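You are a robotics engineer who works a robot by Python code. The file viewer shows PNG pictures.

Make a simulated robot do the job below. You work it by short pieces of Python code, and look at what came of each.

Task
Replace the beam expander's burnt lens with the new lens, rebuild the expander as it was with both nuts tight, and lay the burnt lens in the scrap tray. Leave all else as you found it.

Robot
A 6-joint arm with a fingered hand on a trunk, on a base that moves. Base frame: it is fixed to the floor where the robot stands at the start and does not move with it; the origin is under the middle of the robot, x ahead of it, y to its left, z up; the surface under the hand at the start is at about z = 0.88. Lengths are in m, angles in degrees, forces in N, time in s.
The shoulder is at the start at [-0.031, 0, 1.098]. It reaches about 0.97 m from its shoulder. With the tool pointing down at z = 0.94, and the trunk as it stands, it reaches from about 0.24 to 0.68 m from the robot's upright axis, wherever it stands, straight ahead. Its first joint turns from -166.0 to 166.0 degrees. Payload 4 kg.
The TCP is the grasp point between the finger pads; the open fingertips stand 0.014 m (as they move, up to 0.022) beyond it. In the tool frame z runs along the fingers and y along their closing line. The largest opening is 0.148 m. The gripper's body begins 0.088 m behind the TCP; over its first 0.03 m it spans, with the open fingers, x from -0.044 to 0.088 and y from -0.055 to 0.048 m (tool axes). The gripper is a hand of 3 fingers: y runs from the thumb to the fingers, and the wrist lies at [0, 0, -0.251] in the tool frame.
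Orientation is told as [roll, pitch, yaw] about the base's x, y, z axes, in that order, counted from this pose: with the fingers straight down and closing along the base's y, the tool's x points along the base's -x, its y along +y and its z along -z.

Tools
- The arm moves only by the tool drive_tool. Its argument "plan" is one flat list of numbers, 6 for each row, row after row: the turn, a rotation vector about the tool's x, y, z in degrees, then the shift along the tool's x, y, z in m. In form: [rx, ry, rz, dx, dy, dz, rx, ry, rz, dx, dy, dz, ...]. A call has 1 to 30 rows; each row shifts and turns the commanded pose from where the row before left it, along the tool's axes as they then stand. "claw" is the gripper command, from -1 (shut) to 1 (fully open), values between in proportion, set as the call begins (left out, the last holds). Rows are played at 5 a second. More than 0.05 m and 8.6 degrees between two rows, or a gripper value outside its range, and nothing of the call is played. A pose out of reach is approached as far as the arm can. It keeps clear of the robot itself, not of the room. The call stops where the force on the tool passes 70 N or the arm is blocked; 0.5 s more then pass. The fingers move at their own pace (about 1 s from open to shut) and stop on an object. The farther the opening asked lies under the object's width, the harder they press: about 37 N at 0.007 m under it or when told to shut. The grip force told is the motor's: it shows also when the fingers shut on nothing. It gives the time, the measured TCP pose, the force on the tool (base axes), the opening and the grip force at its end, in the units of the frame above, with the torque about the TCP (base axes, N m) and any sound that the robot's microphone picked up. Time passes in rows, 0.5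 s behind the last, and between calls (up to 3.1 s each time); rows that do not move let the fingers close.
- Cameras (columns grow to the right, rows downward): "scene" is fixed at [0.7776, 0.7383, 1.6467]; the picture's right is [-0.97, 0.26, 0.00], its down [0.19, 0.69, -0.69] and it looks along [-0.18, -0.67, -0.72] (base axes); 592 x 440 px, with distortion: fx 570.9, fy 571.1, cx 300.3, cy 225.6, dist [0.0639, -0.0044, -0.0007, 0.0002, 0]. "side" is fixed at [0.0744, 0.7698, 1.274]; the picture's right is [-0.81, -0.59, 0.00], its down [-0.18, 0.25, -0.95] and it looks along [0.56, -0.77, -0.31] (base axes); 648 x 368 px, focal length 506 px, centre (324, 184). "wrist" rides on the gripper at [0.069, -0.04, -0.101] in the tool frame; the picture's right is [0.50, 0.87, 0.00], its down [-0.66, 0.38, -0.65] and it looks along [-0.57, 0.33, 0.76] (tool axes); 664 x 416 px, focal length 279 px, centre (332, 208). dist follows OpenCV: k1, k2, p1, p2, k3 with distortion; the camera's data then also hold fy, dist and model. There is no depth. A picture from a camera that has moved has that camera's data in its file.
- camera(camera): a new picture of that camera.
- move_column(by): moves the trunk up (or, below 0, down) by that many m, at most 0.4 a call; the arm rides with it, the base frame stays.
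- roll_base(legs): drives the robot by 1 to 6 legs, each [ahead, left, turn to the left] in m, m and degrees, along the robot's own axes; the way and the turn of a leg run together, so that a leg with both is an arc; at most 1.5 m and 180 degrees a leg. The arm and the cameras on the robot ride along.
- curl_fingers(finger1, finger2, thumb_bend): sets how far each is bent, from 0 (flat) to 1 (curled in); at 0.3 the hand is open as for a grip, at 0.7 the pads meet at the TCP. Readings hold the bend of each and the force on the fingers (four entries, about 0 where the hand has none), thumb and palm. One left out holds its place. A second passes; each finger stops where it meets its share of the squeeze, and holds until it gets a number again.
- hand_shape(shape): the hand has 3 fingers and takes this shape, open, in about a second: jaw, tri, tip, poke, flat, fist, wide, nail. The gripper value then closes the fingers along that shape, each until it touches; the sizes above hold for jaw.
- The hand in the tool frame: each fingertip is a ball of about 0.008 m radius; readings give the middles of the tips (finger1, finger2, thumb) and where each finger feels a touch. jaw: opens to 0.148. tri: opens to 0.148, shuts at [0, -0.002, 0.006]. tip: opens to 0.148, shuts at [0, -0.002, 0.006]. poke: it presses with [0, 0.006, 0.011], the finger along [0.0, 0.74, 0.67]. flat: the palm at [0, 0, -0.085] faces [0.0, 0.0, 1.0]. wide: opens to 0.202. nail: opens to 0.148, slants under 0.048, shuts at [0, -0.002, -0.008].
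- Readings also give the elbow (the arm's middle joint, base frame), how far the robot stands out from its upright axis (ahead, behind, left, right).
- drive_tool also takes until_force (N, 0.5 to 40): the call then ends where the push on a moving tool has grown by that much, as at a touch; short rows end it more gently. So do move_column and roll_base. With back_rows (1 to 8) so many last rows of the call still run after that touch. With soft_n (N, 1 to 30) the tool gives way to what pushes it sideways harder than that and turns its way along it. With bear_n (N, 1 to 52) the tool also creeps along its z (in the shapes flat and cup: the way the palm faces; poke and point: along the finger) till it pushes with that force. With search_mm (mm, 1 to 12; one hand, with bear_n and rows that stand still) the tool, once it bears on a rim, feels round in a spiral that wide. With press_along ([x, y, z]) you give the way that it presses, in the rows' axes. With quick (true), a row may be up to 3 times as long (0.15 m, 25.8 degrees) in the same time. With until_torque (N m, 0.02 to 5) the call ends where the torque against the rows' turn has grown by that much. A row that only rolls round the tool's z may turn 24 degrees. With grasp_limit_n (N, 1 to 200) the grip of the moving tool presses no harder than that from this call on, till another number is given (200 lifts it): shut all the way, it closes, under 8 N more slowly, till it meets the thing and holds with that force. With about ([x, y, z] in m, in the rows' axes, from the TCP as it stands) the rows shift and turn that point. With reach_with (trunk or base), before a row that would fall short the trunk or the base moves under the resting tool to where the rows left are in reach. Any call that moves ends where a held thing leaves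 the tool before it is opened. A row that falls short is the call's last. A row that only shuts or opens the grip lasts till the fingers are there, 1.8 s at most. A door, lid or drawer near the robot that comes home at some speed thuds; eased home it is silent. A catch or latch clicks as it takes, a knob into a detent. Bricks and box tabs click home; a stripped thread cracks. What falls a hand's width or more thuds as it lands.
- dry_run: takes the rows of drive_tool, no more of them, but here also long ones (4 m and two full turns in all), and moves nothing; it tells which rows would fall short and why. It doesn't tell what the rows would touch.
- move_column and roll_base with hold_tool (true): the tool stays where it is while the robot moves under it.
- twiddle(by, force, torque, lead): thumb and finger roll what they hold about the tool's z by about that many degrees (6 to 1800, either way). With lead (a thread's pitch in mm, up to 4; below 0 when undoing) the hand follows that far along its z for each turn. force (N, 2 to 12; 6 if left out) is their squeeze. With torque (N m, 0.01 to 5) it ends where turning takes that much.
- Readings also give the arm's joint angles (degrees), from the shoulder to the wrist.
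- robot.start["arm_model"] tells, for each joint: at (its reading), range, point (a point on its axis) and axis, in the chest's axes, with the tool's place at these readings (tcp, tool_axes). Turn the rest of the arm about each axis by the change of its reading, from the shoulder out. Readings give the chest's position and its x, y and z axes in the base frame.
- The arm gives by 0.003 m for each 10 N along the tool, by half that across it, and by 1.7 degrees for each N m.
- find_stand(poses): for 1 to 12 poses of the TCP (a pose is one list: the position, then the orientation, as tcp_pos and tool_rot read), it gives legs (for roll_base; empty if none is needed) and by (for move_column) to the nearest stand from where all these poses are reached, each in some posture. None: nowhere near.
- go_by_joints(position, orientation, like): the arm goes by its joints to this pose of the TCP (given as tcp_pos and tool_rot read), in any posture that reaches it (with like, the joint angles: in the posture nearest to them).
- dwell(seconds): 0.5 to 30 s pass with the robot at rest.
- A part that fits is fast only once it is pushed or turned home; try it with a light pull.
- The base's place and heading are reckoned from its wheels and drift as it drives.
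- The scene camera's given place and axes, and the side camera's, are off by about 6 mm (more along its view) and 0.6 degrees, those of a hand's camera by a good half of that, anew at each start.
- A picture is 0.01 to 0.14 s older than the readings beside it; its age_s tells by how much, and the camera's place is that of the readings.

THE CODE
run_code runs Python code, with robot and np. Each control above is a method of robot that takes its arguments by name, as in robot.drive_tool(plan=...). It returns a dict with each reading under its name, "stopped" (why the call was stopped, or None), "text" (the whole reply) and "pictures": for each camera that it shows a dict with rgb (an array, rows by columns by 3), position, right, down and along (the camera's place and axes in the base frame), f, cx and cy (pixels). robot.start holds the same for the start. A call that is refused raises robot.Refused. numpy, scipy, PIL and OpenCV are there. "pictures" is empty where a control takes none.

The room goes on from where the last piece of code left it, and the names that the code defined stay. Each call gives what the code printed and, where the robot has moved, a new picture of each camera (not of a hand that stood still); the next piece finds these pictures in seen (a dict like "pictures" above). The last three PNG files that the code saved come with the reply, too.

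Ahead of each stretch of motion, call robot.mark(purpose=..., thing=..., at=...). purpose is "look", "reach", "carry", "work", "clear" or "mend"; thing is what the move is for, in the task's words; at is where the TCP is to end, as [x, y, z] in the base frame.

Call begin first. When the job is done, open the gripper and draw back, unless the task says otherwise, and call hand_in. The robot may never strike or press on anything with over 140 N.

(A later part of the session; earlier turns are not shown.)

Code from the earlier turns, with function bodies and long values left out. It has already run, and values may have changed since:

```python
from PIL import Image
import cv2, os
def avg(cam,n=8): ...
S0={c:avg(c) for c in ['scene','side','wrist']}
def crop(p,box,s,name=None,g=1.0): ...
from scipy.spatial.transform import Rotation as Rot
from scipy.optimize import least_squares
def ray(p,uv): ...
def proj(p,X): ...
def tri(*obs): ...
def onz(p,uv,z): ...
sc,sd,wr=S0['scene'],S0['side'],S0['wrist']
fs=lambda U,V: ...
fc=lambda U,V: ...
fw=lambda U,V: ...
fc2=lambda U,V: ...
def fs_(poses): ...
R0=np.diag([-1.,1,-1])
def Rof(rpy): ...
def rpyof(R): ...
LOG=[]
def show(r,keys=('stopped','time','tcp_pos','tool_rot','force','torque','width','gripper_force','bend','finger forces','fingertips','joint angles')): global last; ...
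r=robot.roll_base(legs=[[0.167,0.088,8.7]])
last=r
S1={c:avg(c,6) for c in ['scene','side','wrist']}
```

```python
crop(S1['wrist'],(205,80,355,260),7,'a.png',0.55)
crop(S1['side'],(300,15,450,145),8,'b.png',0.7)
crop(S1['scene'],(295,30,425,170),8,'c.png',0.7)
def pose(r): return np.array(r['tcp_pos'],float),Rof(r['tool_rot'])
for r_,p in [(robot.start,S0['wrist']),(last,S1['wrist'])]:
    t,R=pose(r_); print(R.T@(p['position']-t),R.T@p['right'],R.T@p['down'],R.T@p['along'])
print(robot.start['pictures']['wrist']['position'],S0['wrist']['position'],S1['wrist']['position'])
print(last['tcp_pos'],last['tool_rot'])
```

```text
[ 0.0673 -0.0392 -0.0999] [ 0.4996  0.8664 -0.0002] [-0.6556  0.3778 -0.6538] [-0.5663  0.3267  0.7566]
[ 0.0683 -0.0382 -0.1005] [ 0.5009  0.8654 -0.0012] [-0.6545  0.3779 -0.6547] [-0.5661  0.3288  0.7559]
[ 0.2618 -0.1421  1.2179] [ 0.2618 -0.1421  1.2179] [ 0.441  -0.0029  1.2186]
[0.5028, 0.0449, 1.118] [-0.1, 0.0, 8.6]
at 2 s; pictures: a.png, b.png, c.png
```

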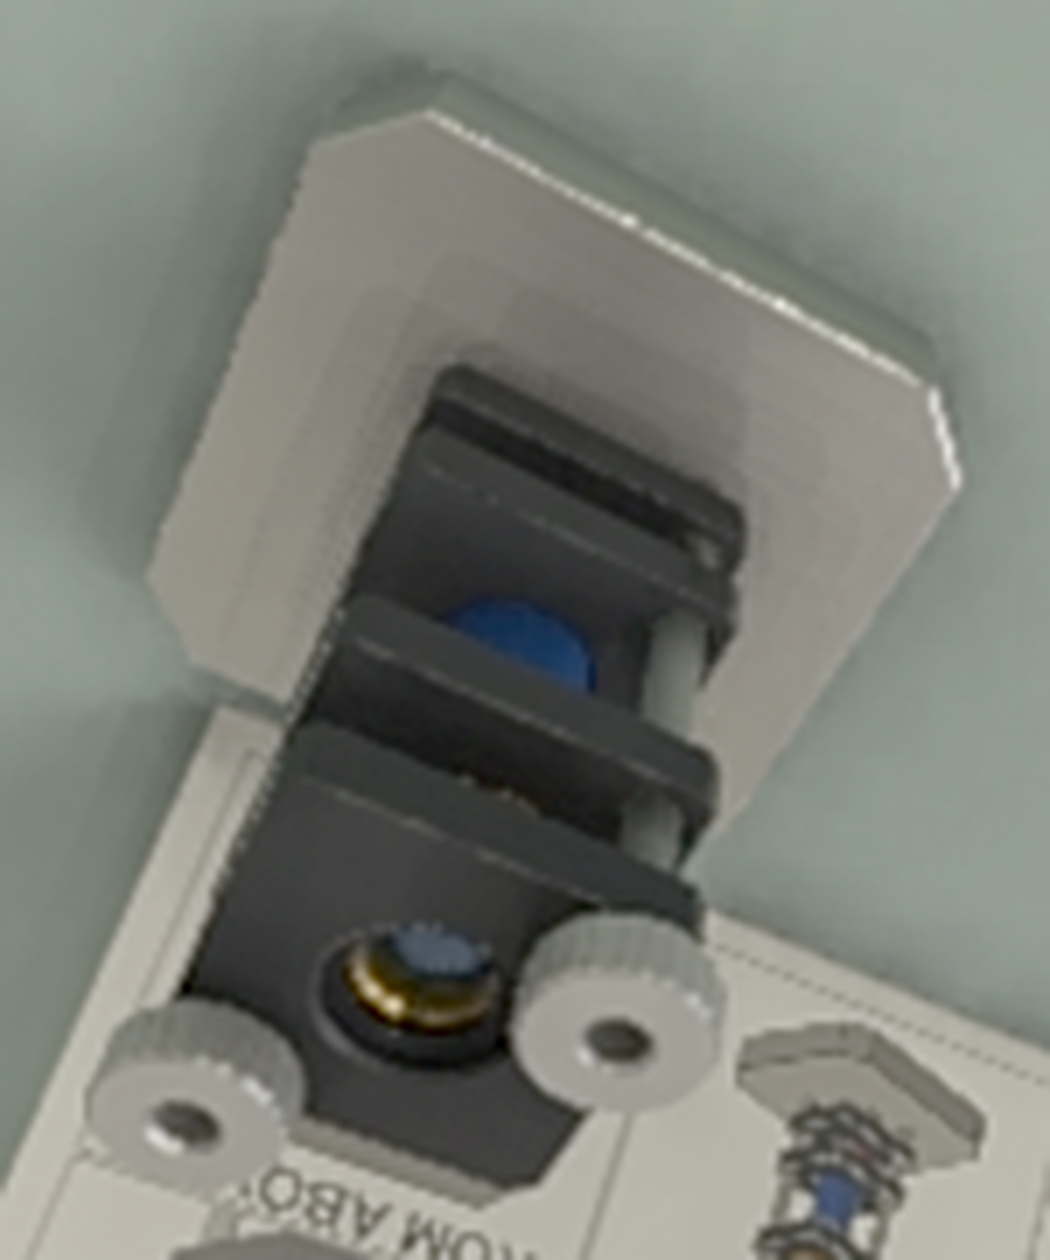

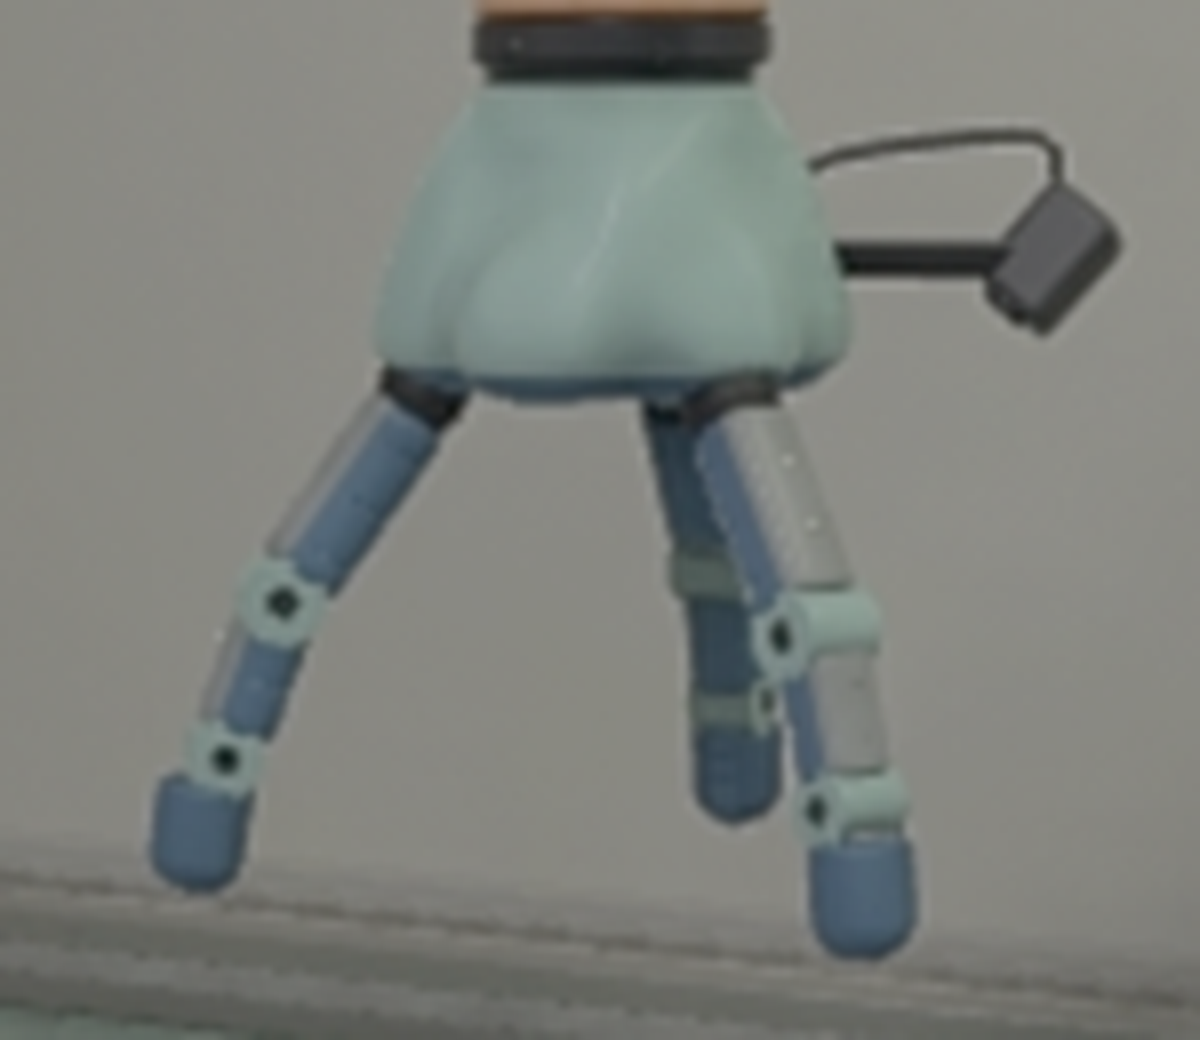

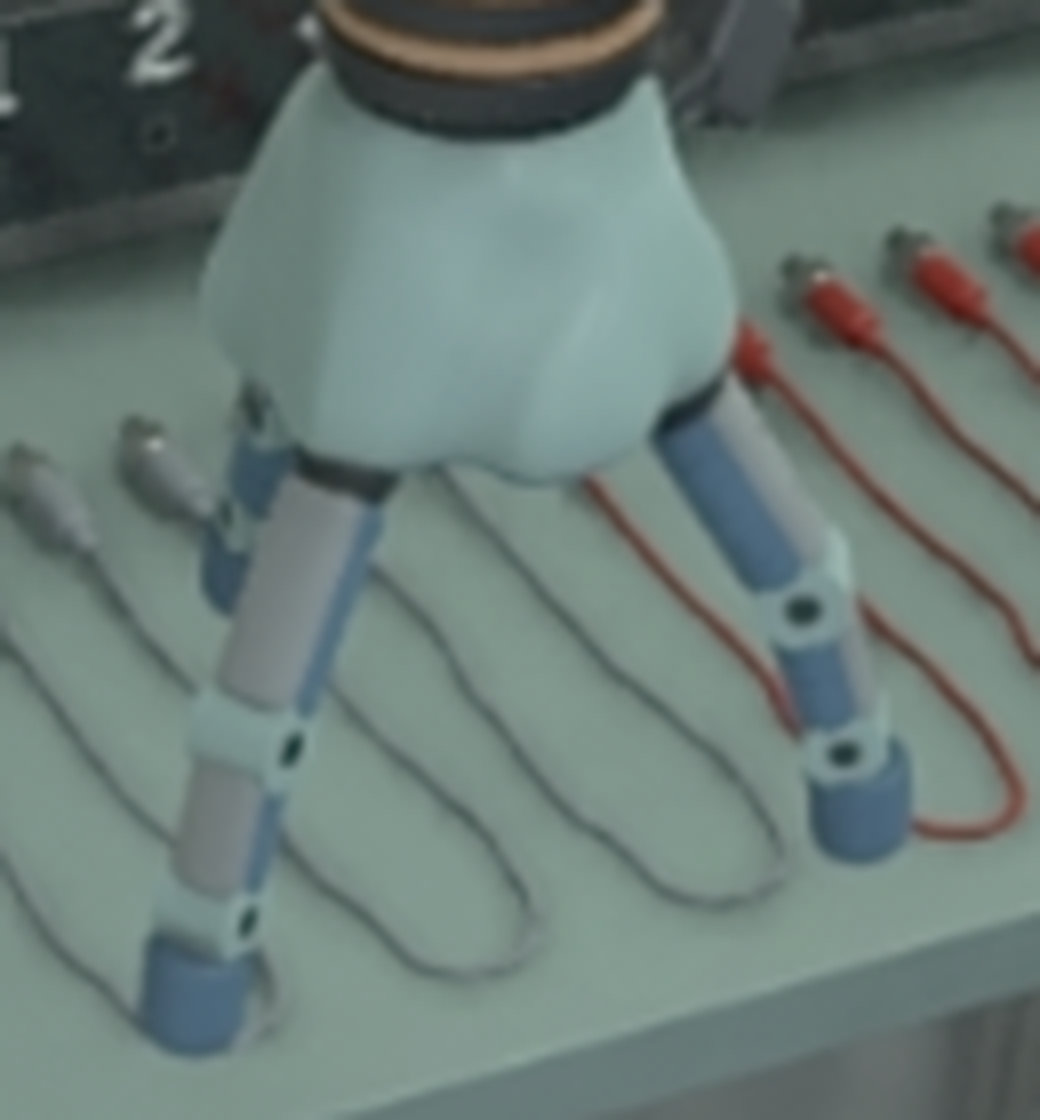

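```python
fw1=lambda U,V:(205+U/7,80+V/7); fs1=lambda U,V:(300+U/8,15+V/8); fc1=lambda U,V:(295+U/8,30+V/8)
crop(S1['wrist'],(400,140,445,185),12,'a.png',0.7)
def adj(p,x):
    # x: shift (cam axes) and rotation vector (cam axes, rad)
    M=np.stack([p['right'],p['down'],p['along']],1); U_,_,V_=np.linalg.svd(M); M=U_@V_
    q=dict(p); q['position']=p['position']+M@x[:3]; M2=M@Rot.from_rotvec(x[3:6]).as_matrix()
    q['right'],q['down'],q['along']=M2.T; return q
VIEW={'sc':sc,'sd':sd,'w0':S0['wrist'],'w1':S1['wrist']}
OBS={ 'nutA':[('sd',fs(335,103)),('sc',fc(296,133)),('w1',fw1(183,1125))],
 'nutB':[('sd',fs(395,158)),('sc',fc(533,195)),('w1',fw1(618,1043)),('w0',fw(497,688))],
 'lens':[('sd',fs(324,948)),('sc',fc(1004,953)),('w0',fw(939,230)),('w1',(422.8,162.3))],
 'b1':[('sc',fc(150,520)),('w1',fw1(190,660)),('w0',fw(200,348))],
 'b2':[('sc',fc(185,470)),('w1',fw1(148,578)),('w0',fw(177,308))],
 'b3':[('sc',fc(695,678)),('w1',fw1(958,485)),('sd',fs(405,731)),('w0',fw(607,230))],
 'b4':[('sc',fc(718,625)),('w1',fw1(930,388)),('sd',fs(478,722)),('w0',fw(585,198))],
 'b5':[('w1',fw1(430,115)),('sd',fs(637,605)),('w0',fw(315,128))],
 'b6':[('sc',fc(352,795)),('sd',fs(100,668))],
 'bt1':[('sd',(20+905/4.5,80+30/4.5)),('sc',fc2(205,60))],
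 'bt2':[('sd',(20+8/4.5,80+186/4.5)),('sc',fc2(540,1030))],
 'tc':[('sd',(409,220)),('sc',fc(655,125)),('w0',(262,168))],
}
t1,R1=pose(last); tips=np.array(last['fingertips'])
t0,R0_=pose(robot.start)
KNOWN=[('sd',t1+R1@tips[1],fs1(197,846),1),('sd',t1+R1@tips[0],fs1(863,909),1),('sd',t1+R1@tips[2],fs1(737,780),1),
       ('sc',t1+R1@tips[1],fc1(194,1002),1),('sc',t1+R1@tips[0],fc1(860,813),1),('w1',t1+R1@tips[1],(331.4,292),2)]
KNOWN0=[('sd',t0+R0_@tips[1],(435+170/7.5,878/7.5)),('sd',t0+R0_@tips[0],(435+833/7.5,948/7.5)),('sd',t0+R0_@tips[2],(435+657/7.5,836/7.5))]
def drift(p,d):
    Rz=Rot.from_rotvec([0,0,d[2]]).as_matrix(); q=dict(p); q['position']=Rz@p['position']+[d[0],d[1],0]
    for k in ['right','down','along']: q[k]=Rz@p[k]
    return q
def cams(x):
    C={}
    for k,p in VIEW.items():
        C[k]=adj(p,x[0:6]) if k=='sc' else adj(p,x[6:12]) if k=='sd' else adj(p,x[12:18])
    C['w0']=drift(C['w0'],x[18:21]); return C
def BA():
    names=list(OBS); X0=[tri(*[(VIEW[v],uv) for v,uv in OBS[n]])[0] for n in names]
    sig=np.r_[[.008,.008,.011],[.012]*3,[.008,.008,.011],[.012]*3,[.003,.003,.004],[.006]*3,[.006,.006,.008]]
    def res(x):
        C=cams(x); r=[x[:21]/sig]
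        for i,n in enumerate(names):
            for v,uv in OBS[n]: r.append((proj(C[v],x[21+3*i:24+3*i])-uv)/(0.3 if n[0] in 'nlr' else 0.6))
        for v,X,uv,s in KNOWN: r.append((proj(C[v],X)-uv)/(0.6*s))
        Rz=Rot.from_rotvec([0,0,x[20]]).as_matrix()
        for v,X,uv in KNOWN0: r.append((proj(C[v],Rz@X+[x[18],x[19],0])-uv)/0.7)
        return np.concatenate(r)
    s=least_squares(res,np.r_[np.zeros(21),np.ravel(X0)],loss='soft_l1',x_scale=0.01)
    x=s.x; C=cams(x); print('cost',s.cost,len(s.fun)); 
    for n,a in zip(['sc','sd','w'],[0,6,12]): print(n,x[a:a+3],np.degrees(x[a+3:a+6]))
    print('drift',x[18:20],np.degrees(x[20]))
    cov=np.linalg.inv(s.jac.T@s.jac)
    PT={}
    for i,n in enumerate(names):
        PT[n]=x[21+3*i:24+3*i]; print(n,PT[n],np.sqrt(np.diag(cov)[21+3*i:24+3*i]),[tuple((proj(C[v],PT[n])-uv).round(1)) for v,uv in OBS[n]] if 0 else np.round([np.linalg.norm(proj(C[v],PT[n])-uv) for v,uv in OBS[n]],1))
    print('known',np.round([proj(C[v],X)-uv for v,X,uv,s in KNOWN],1).tolist())
    return x[:21],C,PT
CX,C,PT=BA()
print(np.linalg.norm(PT['nutA']-PT['nutB']))
```

```text
cost 28.5076689062308 113
sc [ 0.0043 -0.0039  0.0049] [0.4257 0.206  0.3856]
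sd [0.0015 0.0034 0.0077] [ 0.1641 -0.3185  0.1863]
w [-0.0013 -0.0019  0.0095] [-0.0263  0.1462 -0.0092]
drift [0.0011 0.0006] 0.07173165109316221
nutA [0.6455 0.0449 1.0412] [0.0011 0.0009 0.001 ] [0.1 0.1 0. ]
nutB [0.5986 0.0801 1.0411] [0.0008 0.0008 0.0008] [0.2 0.  0.2 1.2]
lens [0.5213 0.2105 0.8987] [0.0011 0.0013 0.0015] [0.2 0.3 0.3 0.3]
b1 [0.6867 0.0268 0.9062] [0.0018 0.0015 0.0023] [0.4 0.4 0.8]
b2 [0.6746 0.0125 0.9056] [0.0017 0.0015 0.0022] [0.2 0.4 0.6]
b3 [0.5696 0.1147 0.9042] [0.0013 0.0012 0.0017] [1.1 0.3 0.5 0.9]
b4 [0.5587 0.0994 0.9043] [0.0012 0.0012 0.0016] [0.9 0.1 0.3 1.1]
b5 [0.5718 0.0105 0.9045] [0.0015 0.0014 0.0021] [0.2 0.9 0.6]
b6 [0.6583 0.13   0.9053] [0.0016 0.002  0.0022] [0.4 0.4]
bt1 [0.8541 0.0595 1.1442] [0.0024 0.0023 0.0018] [0.2 0.2]
bt2 [0.7937 0.4675 1.1444] [0.0027 0.0029 0.0022] [0.1 0.1]
tc [ 0.5087 -0.1147  0.8783] [0.0019 0.0025 0.003 ] [1.1 0.6 5.1]
known [[0.8, 0.2], [0.0, 0.1], [-0.1, -0.3], [0.1, 0.2], [-0.2, -0.0], [-0.1, 0.1]]
0.05863894485305726
at 2 s; pictures: a.png
```

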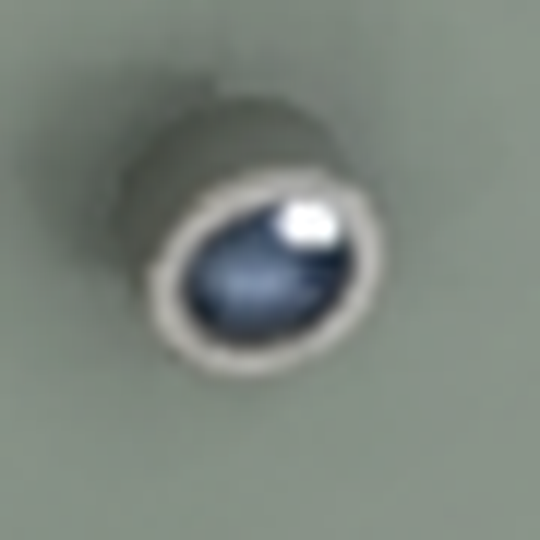

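```python
from PIL import ImageDraw
def overlay(p,box,s,name,curves,g=0.7):
    im=crop(p,box,s,None,g); d=ImageDraw.Draw(im)
    for cam,pts,col in curves:
        uv=np.atleast_2d(proj(cam,pts)); uv=(uv-box[:2])*s
        if len(uv)==1: u,v=uv[0]; d.line([u-5,v,u+5,v],fill=col); d.line([u,v-5,u,v+5],fill=col)
        else: d.line([tuple(a) for a in uv],fill=col,width=1)
    if name: im.save(name)
    return im
TH=np.linspace(0,2*np.pi,49)
def circ(c,r,n=(0,0,1)):
    n=np.array(n,float);n/=np.linalg.norm(n); a=np.cross(n,[1,0.1,0]);a/=np.linalg.norm(a);b=np.cross(n,a)
    return np.array(c)+r*(np.outer(np.cos(TH),a)+np.outer(np.sin(TH),b))
def ball(cam,c,r): return circ(c,r,c-cam['position'])
def hcat(ims,name):
    W=sum(i.width for i in ims);H=max(i.height for i in ims);o=Image.new('RGB',(W,H));x=0
    for i in ims:o.paste(i,(x,0));x+=i.width
    o.save(name)
cv=[]
for cam,col in [(S1['wrist'],'yellow'),(C['w1'],'red')]:
    for k in range(3): cv.append((cam,ball(cam,t1+R1@tips[k],0.009),col))
hcat([overlay(S1['wrist'],b,4,None,cv) for b in [(60,45,175,160),(285,255,380,370),(490,45,605,160)]],'a.png')
```

```text
at 2 s; pictures: a.png
```

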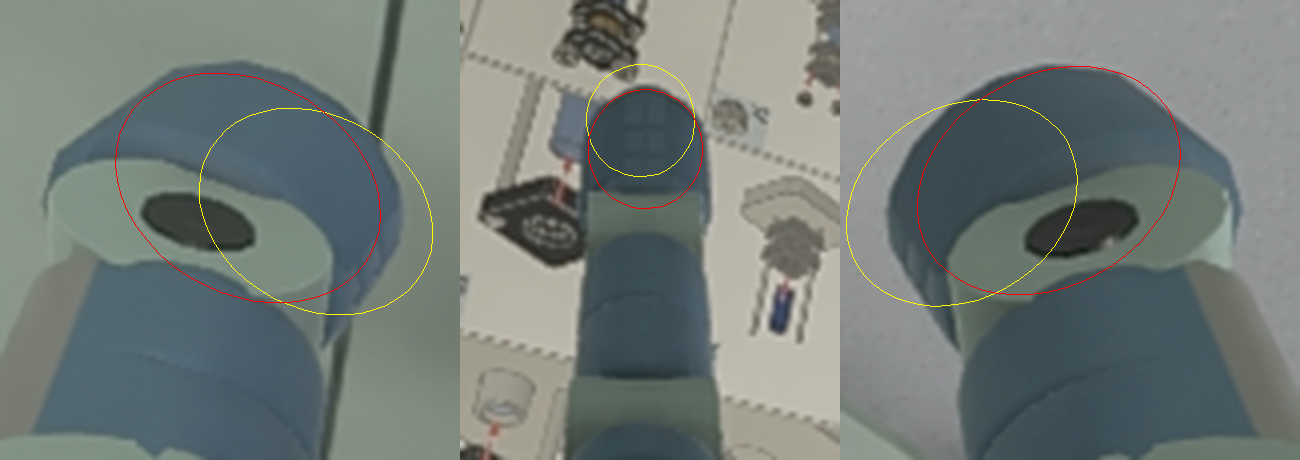

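```python
OBS['lens'][3]=('w1',(422.25,162.7)); OBS['tc']=OBS['tc'][:2]
KNOWN+= [('w1',t1+R1@tips[2],proj(C['w1'],t1+R1@tips[2])+[5,-2.5],4),('w1',t1+R1@tips[0],proj(C['w1'],t1+R1@tips[0])+[-7,0],4)]
CX,C,PT=BA()
A,B=PT['nutA'],PT['nutB']; E=(A+B)/2; ang=np.degrees(np.arctan2(*(B-A)[[1,0]])); print(E,ang,ang-135,np.linalg.norm(A-B))
def square(c,z,half,yaw,ch=0.002):
    pts=[]
    for k in range(4):
        Rk=Rot.from_euler('z',yaw+90*k,degrees=True).as_matrix()
        pts+= [Rk@[half,half-ch,0],Rk@[half-ch,half,0]]
    pts.append(pts[0]); return np.array(pts)+[c[0],c[1],z]
def model(cam,tops,th=0.010,half=0.028):
    cv=[]
    for z in tops:
        cv+=[(cam,square(E,z,half,ang-135),'yellow'),(cam,square(E,z-th,half,ang-135),'cyan')]
    for N in (A,B):
        cv+=[(cam,circ(N,0.0125),'red'),(cam,circ(N-[0,0,0.01],0.0125),'red')]
    cv+=[(cam,square(E,0.9045,0.058,ang-135,0.013),'yellow'),(cam,square(E,0.8845,0.058,ang-135,0.013),'cyan')]
    L=PT['lens']; cv+=[(cam,circ(L,0.012),'red'),(cam,circ(L-[0,0,0.016],0.012),'red')]
    return cv
tops=[1.026,0.997,0.950,0.926]
overlay(sd,(265,140,360,290),8,'a.png',model(C['sd'],tops),0.5)
overlay(S1['wrist'],(205,80,355,260),7,'b.png',model(C['w1'],tops),0.5)
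overlay(sc,(235,168,380,312),8,'c.png',model(C['sc'],tops),0.5)
```

```text
cost 18.254228765559702 115
sc [ 0.0077 -0.0029  0.003 ] [ 0.478  -0.0159  0.293 ]
sd [0.0022 0.005  0.0062] [ 0.2577 -0.3656  0.1668]
w [-0.001  -0.0011  0.0076] [0.1937 0.1231 0.1043]
drift [0.0003 0.0035] -0.23762669830160313
nutA [0.646  0.0445 1.0409] [0.0011 0.0008 0.001 ] [0.1 0.1 0. ]
nutB [0.5988 0.0801 1.0409] [0.0008 0.0007 0.0008] [0.2 0.1 0.2 1.1]
lens [0.5211 0.2108 0.8984] [0.0011 0.0013 0.0013] [0.2 0.2 0.3 0.3]
b1 [0.6872 0.0259 0.9046] [0.0018 0.0013 0.0021] [0.2 0.5 0.7]
b2 [0.675  0.0115 0.9041] [0.0018 0.0013 0.0021] [0.3 0.3 0.8]
b3 [0.5691 0.1146 0.9037] [0.0012 0.0012 0.0015] [0.6 0.2 0.8 0.9]
b4 [0.5582 0.0992 0.9037] [0.0012 0.0011 0.0015] [0.4 0.2 0.5 1. ]
b5 [0.571  0.0098 0.9039] [0.0013 0.001  0.0019] [0.1 0.4 0.4]
b6 [0.6586 0.1301 0.9048] [0.0016 0.002  0.0021] [0.4 0.4]
bt1 [0.8548 0.0599 1.1444] [0.0022 0.0023 0.0019] [0.3 0.2]
bt2 [0.7927 0.4691 1.1442] [0.0029 0.0029 0.0022] [0. 0.]
tc [ 0.5108 -0.1159  0.8792] [0.0018 0.0034 0.0029] [0.2 0.2]
known [[0.9, 0.2], [-0.1, -0.0], [-0.2, -0.2], [0.1, 0.2], [-0.2, 0.1], [-0.2, -1.0], [-1.6, 3.9], [1.9, 0.6]]
[0.6224 0.0623 1.0409] 143.0010465745178 8.001046574517801 0.05906008364968473
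at 2 s; pictures: a.png, b.png, c.png
```

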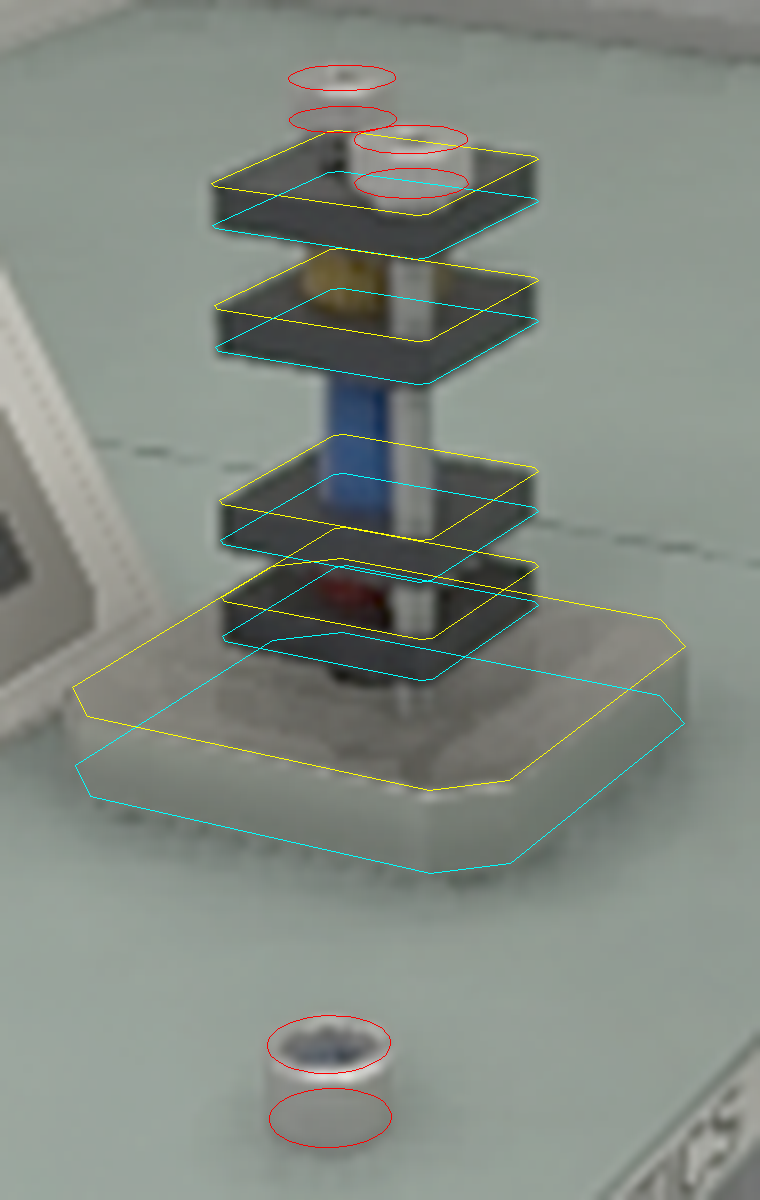

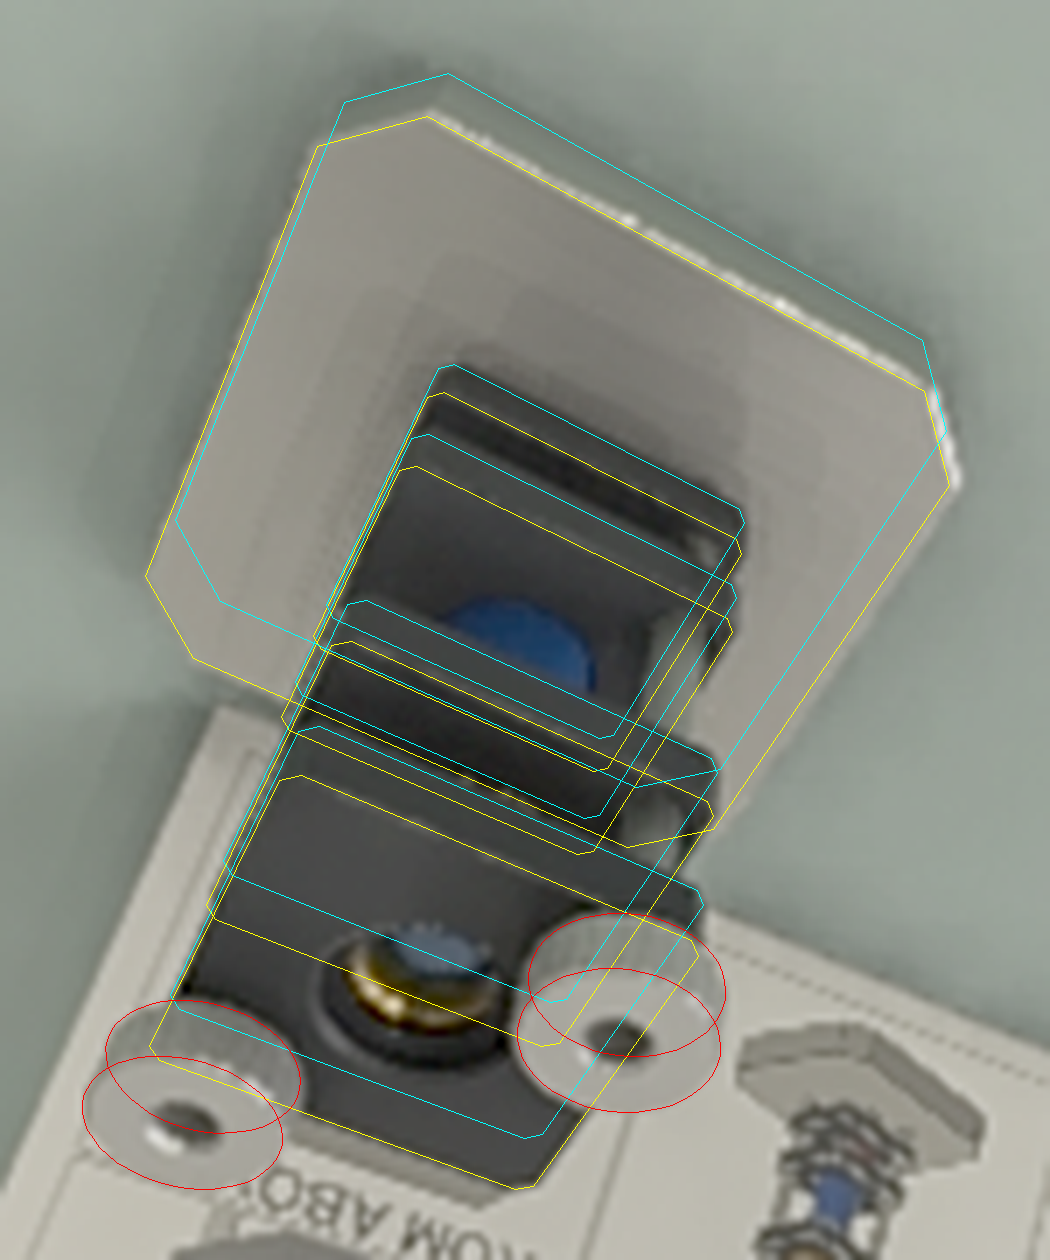

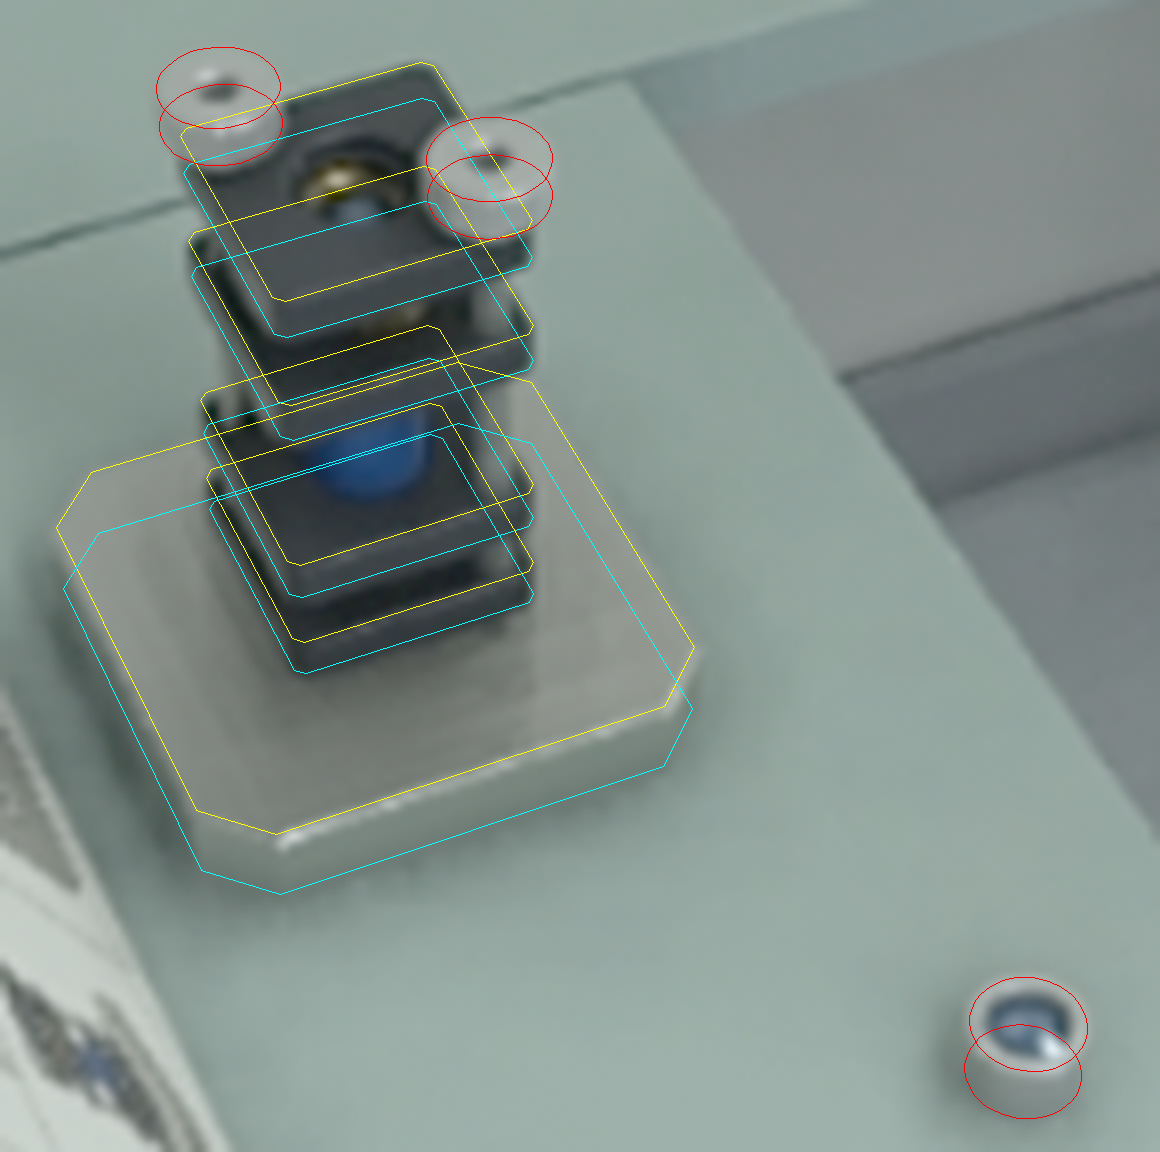

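```python
def Rs(s): return Rof(s[3:6])
CMD=np.r_[last['tcp_pos'],0,0,8.6]   # commanded state: x y z roll pitch yaw(unwrapped)
CMD[3]=-0.05
def rows_from(states,start=None):
    s0=CMD if start is None else start; out=[]
    for s in states:
        Ra,Rb=Rs(s0),Rs(s); out+=list(np.degrees(Rot.from_matrix(Ra.T@Rb).as_rotvec()))+list(Ra.T@(s[:3]-s0[:3])); s0=s
    return [float(round(v,7)) for v in out]
def path(wps,v=0.03,w=8.3,blend=0.03,start=None,ease=2.0,nmin=1):
    """smooth path through waypoints (rounded corners); v m/row, w deg/row"""
    s0=np.array(CMD if start is None else start,float); P=[s0]+[np.array(p,float) for p in wps]
    def cost(a,b): return max(np.linalg.norm(b[:3]-a[:3])/v,np.linalg.norm(b[3:]-a[3:])/w)
    pts=[P[0]]
    for i in range(1,len(P)-1):
        a,b,c=P[i-1],P[i],P[i+1]; la=max(np.linalg.norm(b[:3]-a[:3]),1e-6); lc=max(np.linalg.norm(c[:3]-b[:3]),1e-6)
        bl=blend[i-1] if hasattr(blend,'__len__') else blend
        p0=b+(a-b)*min(0.5,bl/la); p2=b+(c-b)*min(0.5,bl/lc)
        for t in np.linspace(0,1,13): pts.append((1-t)**2*p0+2*t*(1-t)*b+t*t*p2)
    pts.append(P[-1]); pts=np.array(pts)
    L=np.r_[0,np.cumsum([cost(a,b) for a,b in zip(pts[:-1],pts[1:])])]+np.arange(len(pts))*1e-9
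    n=max(nmin,int(np.ceil(L[-1])))
    while True:
        k=np.arange(n)+0.5; sp=np.minimum(1,np.minimum(k,n-k)/ease) if ease>0 else np.ones(n)
        if sp.sum()>=L[-1]: break
        n+=1
    u=np.cumsum(sp)/sp.sum()*L[-1]
    return [np.array([np.interp(x,L,pts[:,j]) for j in range(6)]) for x in u]
def state(r=None):
    r=r or last; rot=np.array(r['tool_rot'],float); rot[2]+=360*round((CMD[5]-rot[2])/360); return np.r_[r['tcp_pos'],rot]
MOUNT=np.array([0.068,-0.0392,-0.1005])
def brief(r):
    s=state(r); print(f"t={r['time']} stop={r['stopped']} pos={s[:3]} rot={s[3:]} err_mm={((s-CMD)[:3]*1000).round(1)} err_deg={(s-CMD)[3:].round(1)} F={r['force']} T={r['torque']} w={r['width']} gf={r['gripper_force']} J={r['joint angles']}")
    print('   bend',r['bend'],'ff',r['finger forces'],'tips',r['fingertips'])
    ex={k:v for k,v in r.items() if k not in robot.start}
    if ex: print('   extra',ex)
def note_(r):
    global last
    last=r; LOG.append(dict({k:v for k,v in r.items() if k!='pictures'},cmd=CMD.copy(),cam={k:v for k,v in r.get('pictures',{}).get('wrist',{}).items() if k!='rgb'}))
def run(states,quiet=False,**kw):
    global CMD
    states=list(states)
    while states:
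        ch,states=states[:30],states[30:]
        r=robot.drive_tool(plan=rows_from(ch),**kw); 
        if r['stopped'] or 'bear_n' in kw or 'soft_n' in kw:
            CMD=ch[-1].copy(); CMD=state(r); note_(r); print('resynced'); 
            if r['stopped']: break
        else: CMD=ch[-1].copy(); note_(r)
    if not quiet: brief(r)
    return r
def hold(n=1,**kw): return run([CMD.copy()]*n,**kw)
def claw(w): return float(np.clip(w/0.074-1,-1,1))
def dry(states):
    st=list(states); k=max(1,int(np.ceil(len(st)/30))); st=st[::-1][::k][::-1]
    print(robot.dry_run(plan=rows_from(st))['text'])
st=path([[B[0],B[1],1.10,0,0,-225],[B[0],B[1],1.072,0,0,-250]],w=16,blend=0.02)
print(len(st)); dry(st)
robot.mark(purpose='reach',thing='near nut',at=[B[0],B[1],1.048])
r=run(st,claw=claw(0.042),quick=True); print(r['text'])
```

```text
19
every row is in reach
fingertips at the last pose, as now bent (base frame): [[0.585, 0.0, 1.065], [0.536, 0.133, 1.065], [0.676, 0.109, 1.065]]
t=6.3 stop=None pos=[0.5991 0.0818 1.0723] rot=[   0.1   -0.1 -249.9] err_mm=[0.3 1.7 0.3] err_deg=[ 0.1 -0.1  0.1] F=[0.3, 0.4, 0.3] T=[0.01, 0.0, -0.02] w=0.0423 gf=0.0 J=[11.0, 7.9, 0.0, 100.6, 1.9, 62.9, 156.8]
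   bend [0.59, 0.59, 0.58] ff [0.0, 0.0, 0.0, 0.0, 0.0, 0.0] tips [[0.0249, 0.0145, 0.0056], [-0.0251, 0.014, 0.0059], [-0.0004, -0.0296, 0.0063]]
   extra {"joints allow a turn about the tool's z of": [10.0, -330.0]}
time: 6.3
tcp_pos: [0.5991, 0.0818, 1.0723]
tool_rot: [0.1, -0.1, 110.1]
force: [0.3, 0.4, 0.3]
torque: [0.01, 0.0, -0.02]
width: 0.0423
gripper_force: 0.0
shape: jaw
bend: [0.59, 0.59, 0.58]
finger forces: [0.0, 0.0, 0.0, 0.0, 0.0, 0.0]
fingertips: [[0.0249, 0.0145, 0.0056], [-0.0251, 0.014, 0.0059], [-0.0004, -0.0296, 0.0063]]
joint angles: [11.0, 7.9, 0.0, 100.6, 1.9, 62.9, 156.8]
elbow: [0.2795, 0.0991, 1.4466]
joints allow a turn about the tool's z of: [10.0, -330.0]
trunk travel left (down, up): [-0.25, 0.067]
robot x, y, heading: [0.1627, 0.097, 8.6]
stands out: [0.505, 0.293, 0.343, 0.26]
chest position: [0.1018, 0.0895, 1.103]
chest axes: [[0.9769, 0.1482, -0.1542], [-0.15, 0.9887, 0.0], [0.1525, 0.0231, 0.988]]
at 6 s; pictures: scene, wrist, side
```

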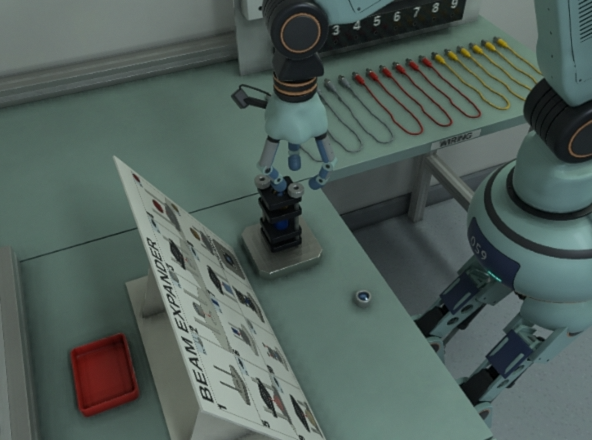

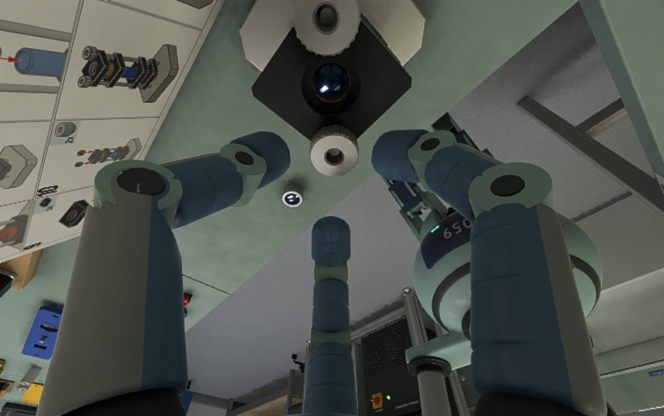

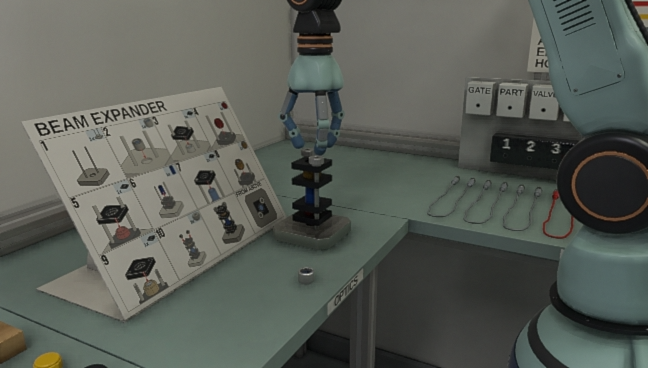

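```python
S2={c:avg(c,5) for c in ['scene','side','wrist']}
w2=adj(S2['wrist'],CX[12:18])
t,R=pose(last); print(R.T@(S2['wrist']['position']-t), S2['wrist']['position']-Rs(CMD)@MOUNT)
cv=[(w2,circ(N,0.013),'red') for N in (A,B)]+[(w2,circ(N,0.004),'red') for N in (A,B)]+[(w2,square(E,1.026,0.028,ang-135),'yellow'),(w2,circ([E[0],E[1],1.026],0.012),'yellow'),(w2,circ(PT['lens'],0.012),'red')]
overlay(S2['wrist'],(235,0,430,215),6,'a.png',cv,0.5)
crop(S2['side'],(270,45,360,180),8,'b.png',0.6)
crop(S2['wrist'],(235,0,430,215),6,'c.png',0.5)
```

```text
[ 0.0685 -0.0394 -0.0983] [0.5998 0.0814 1.0699]
at 6 s; pictures: a.png, b.png, c.png
```

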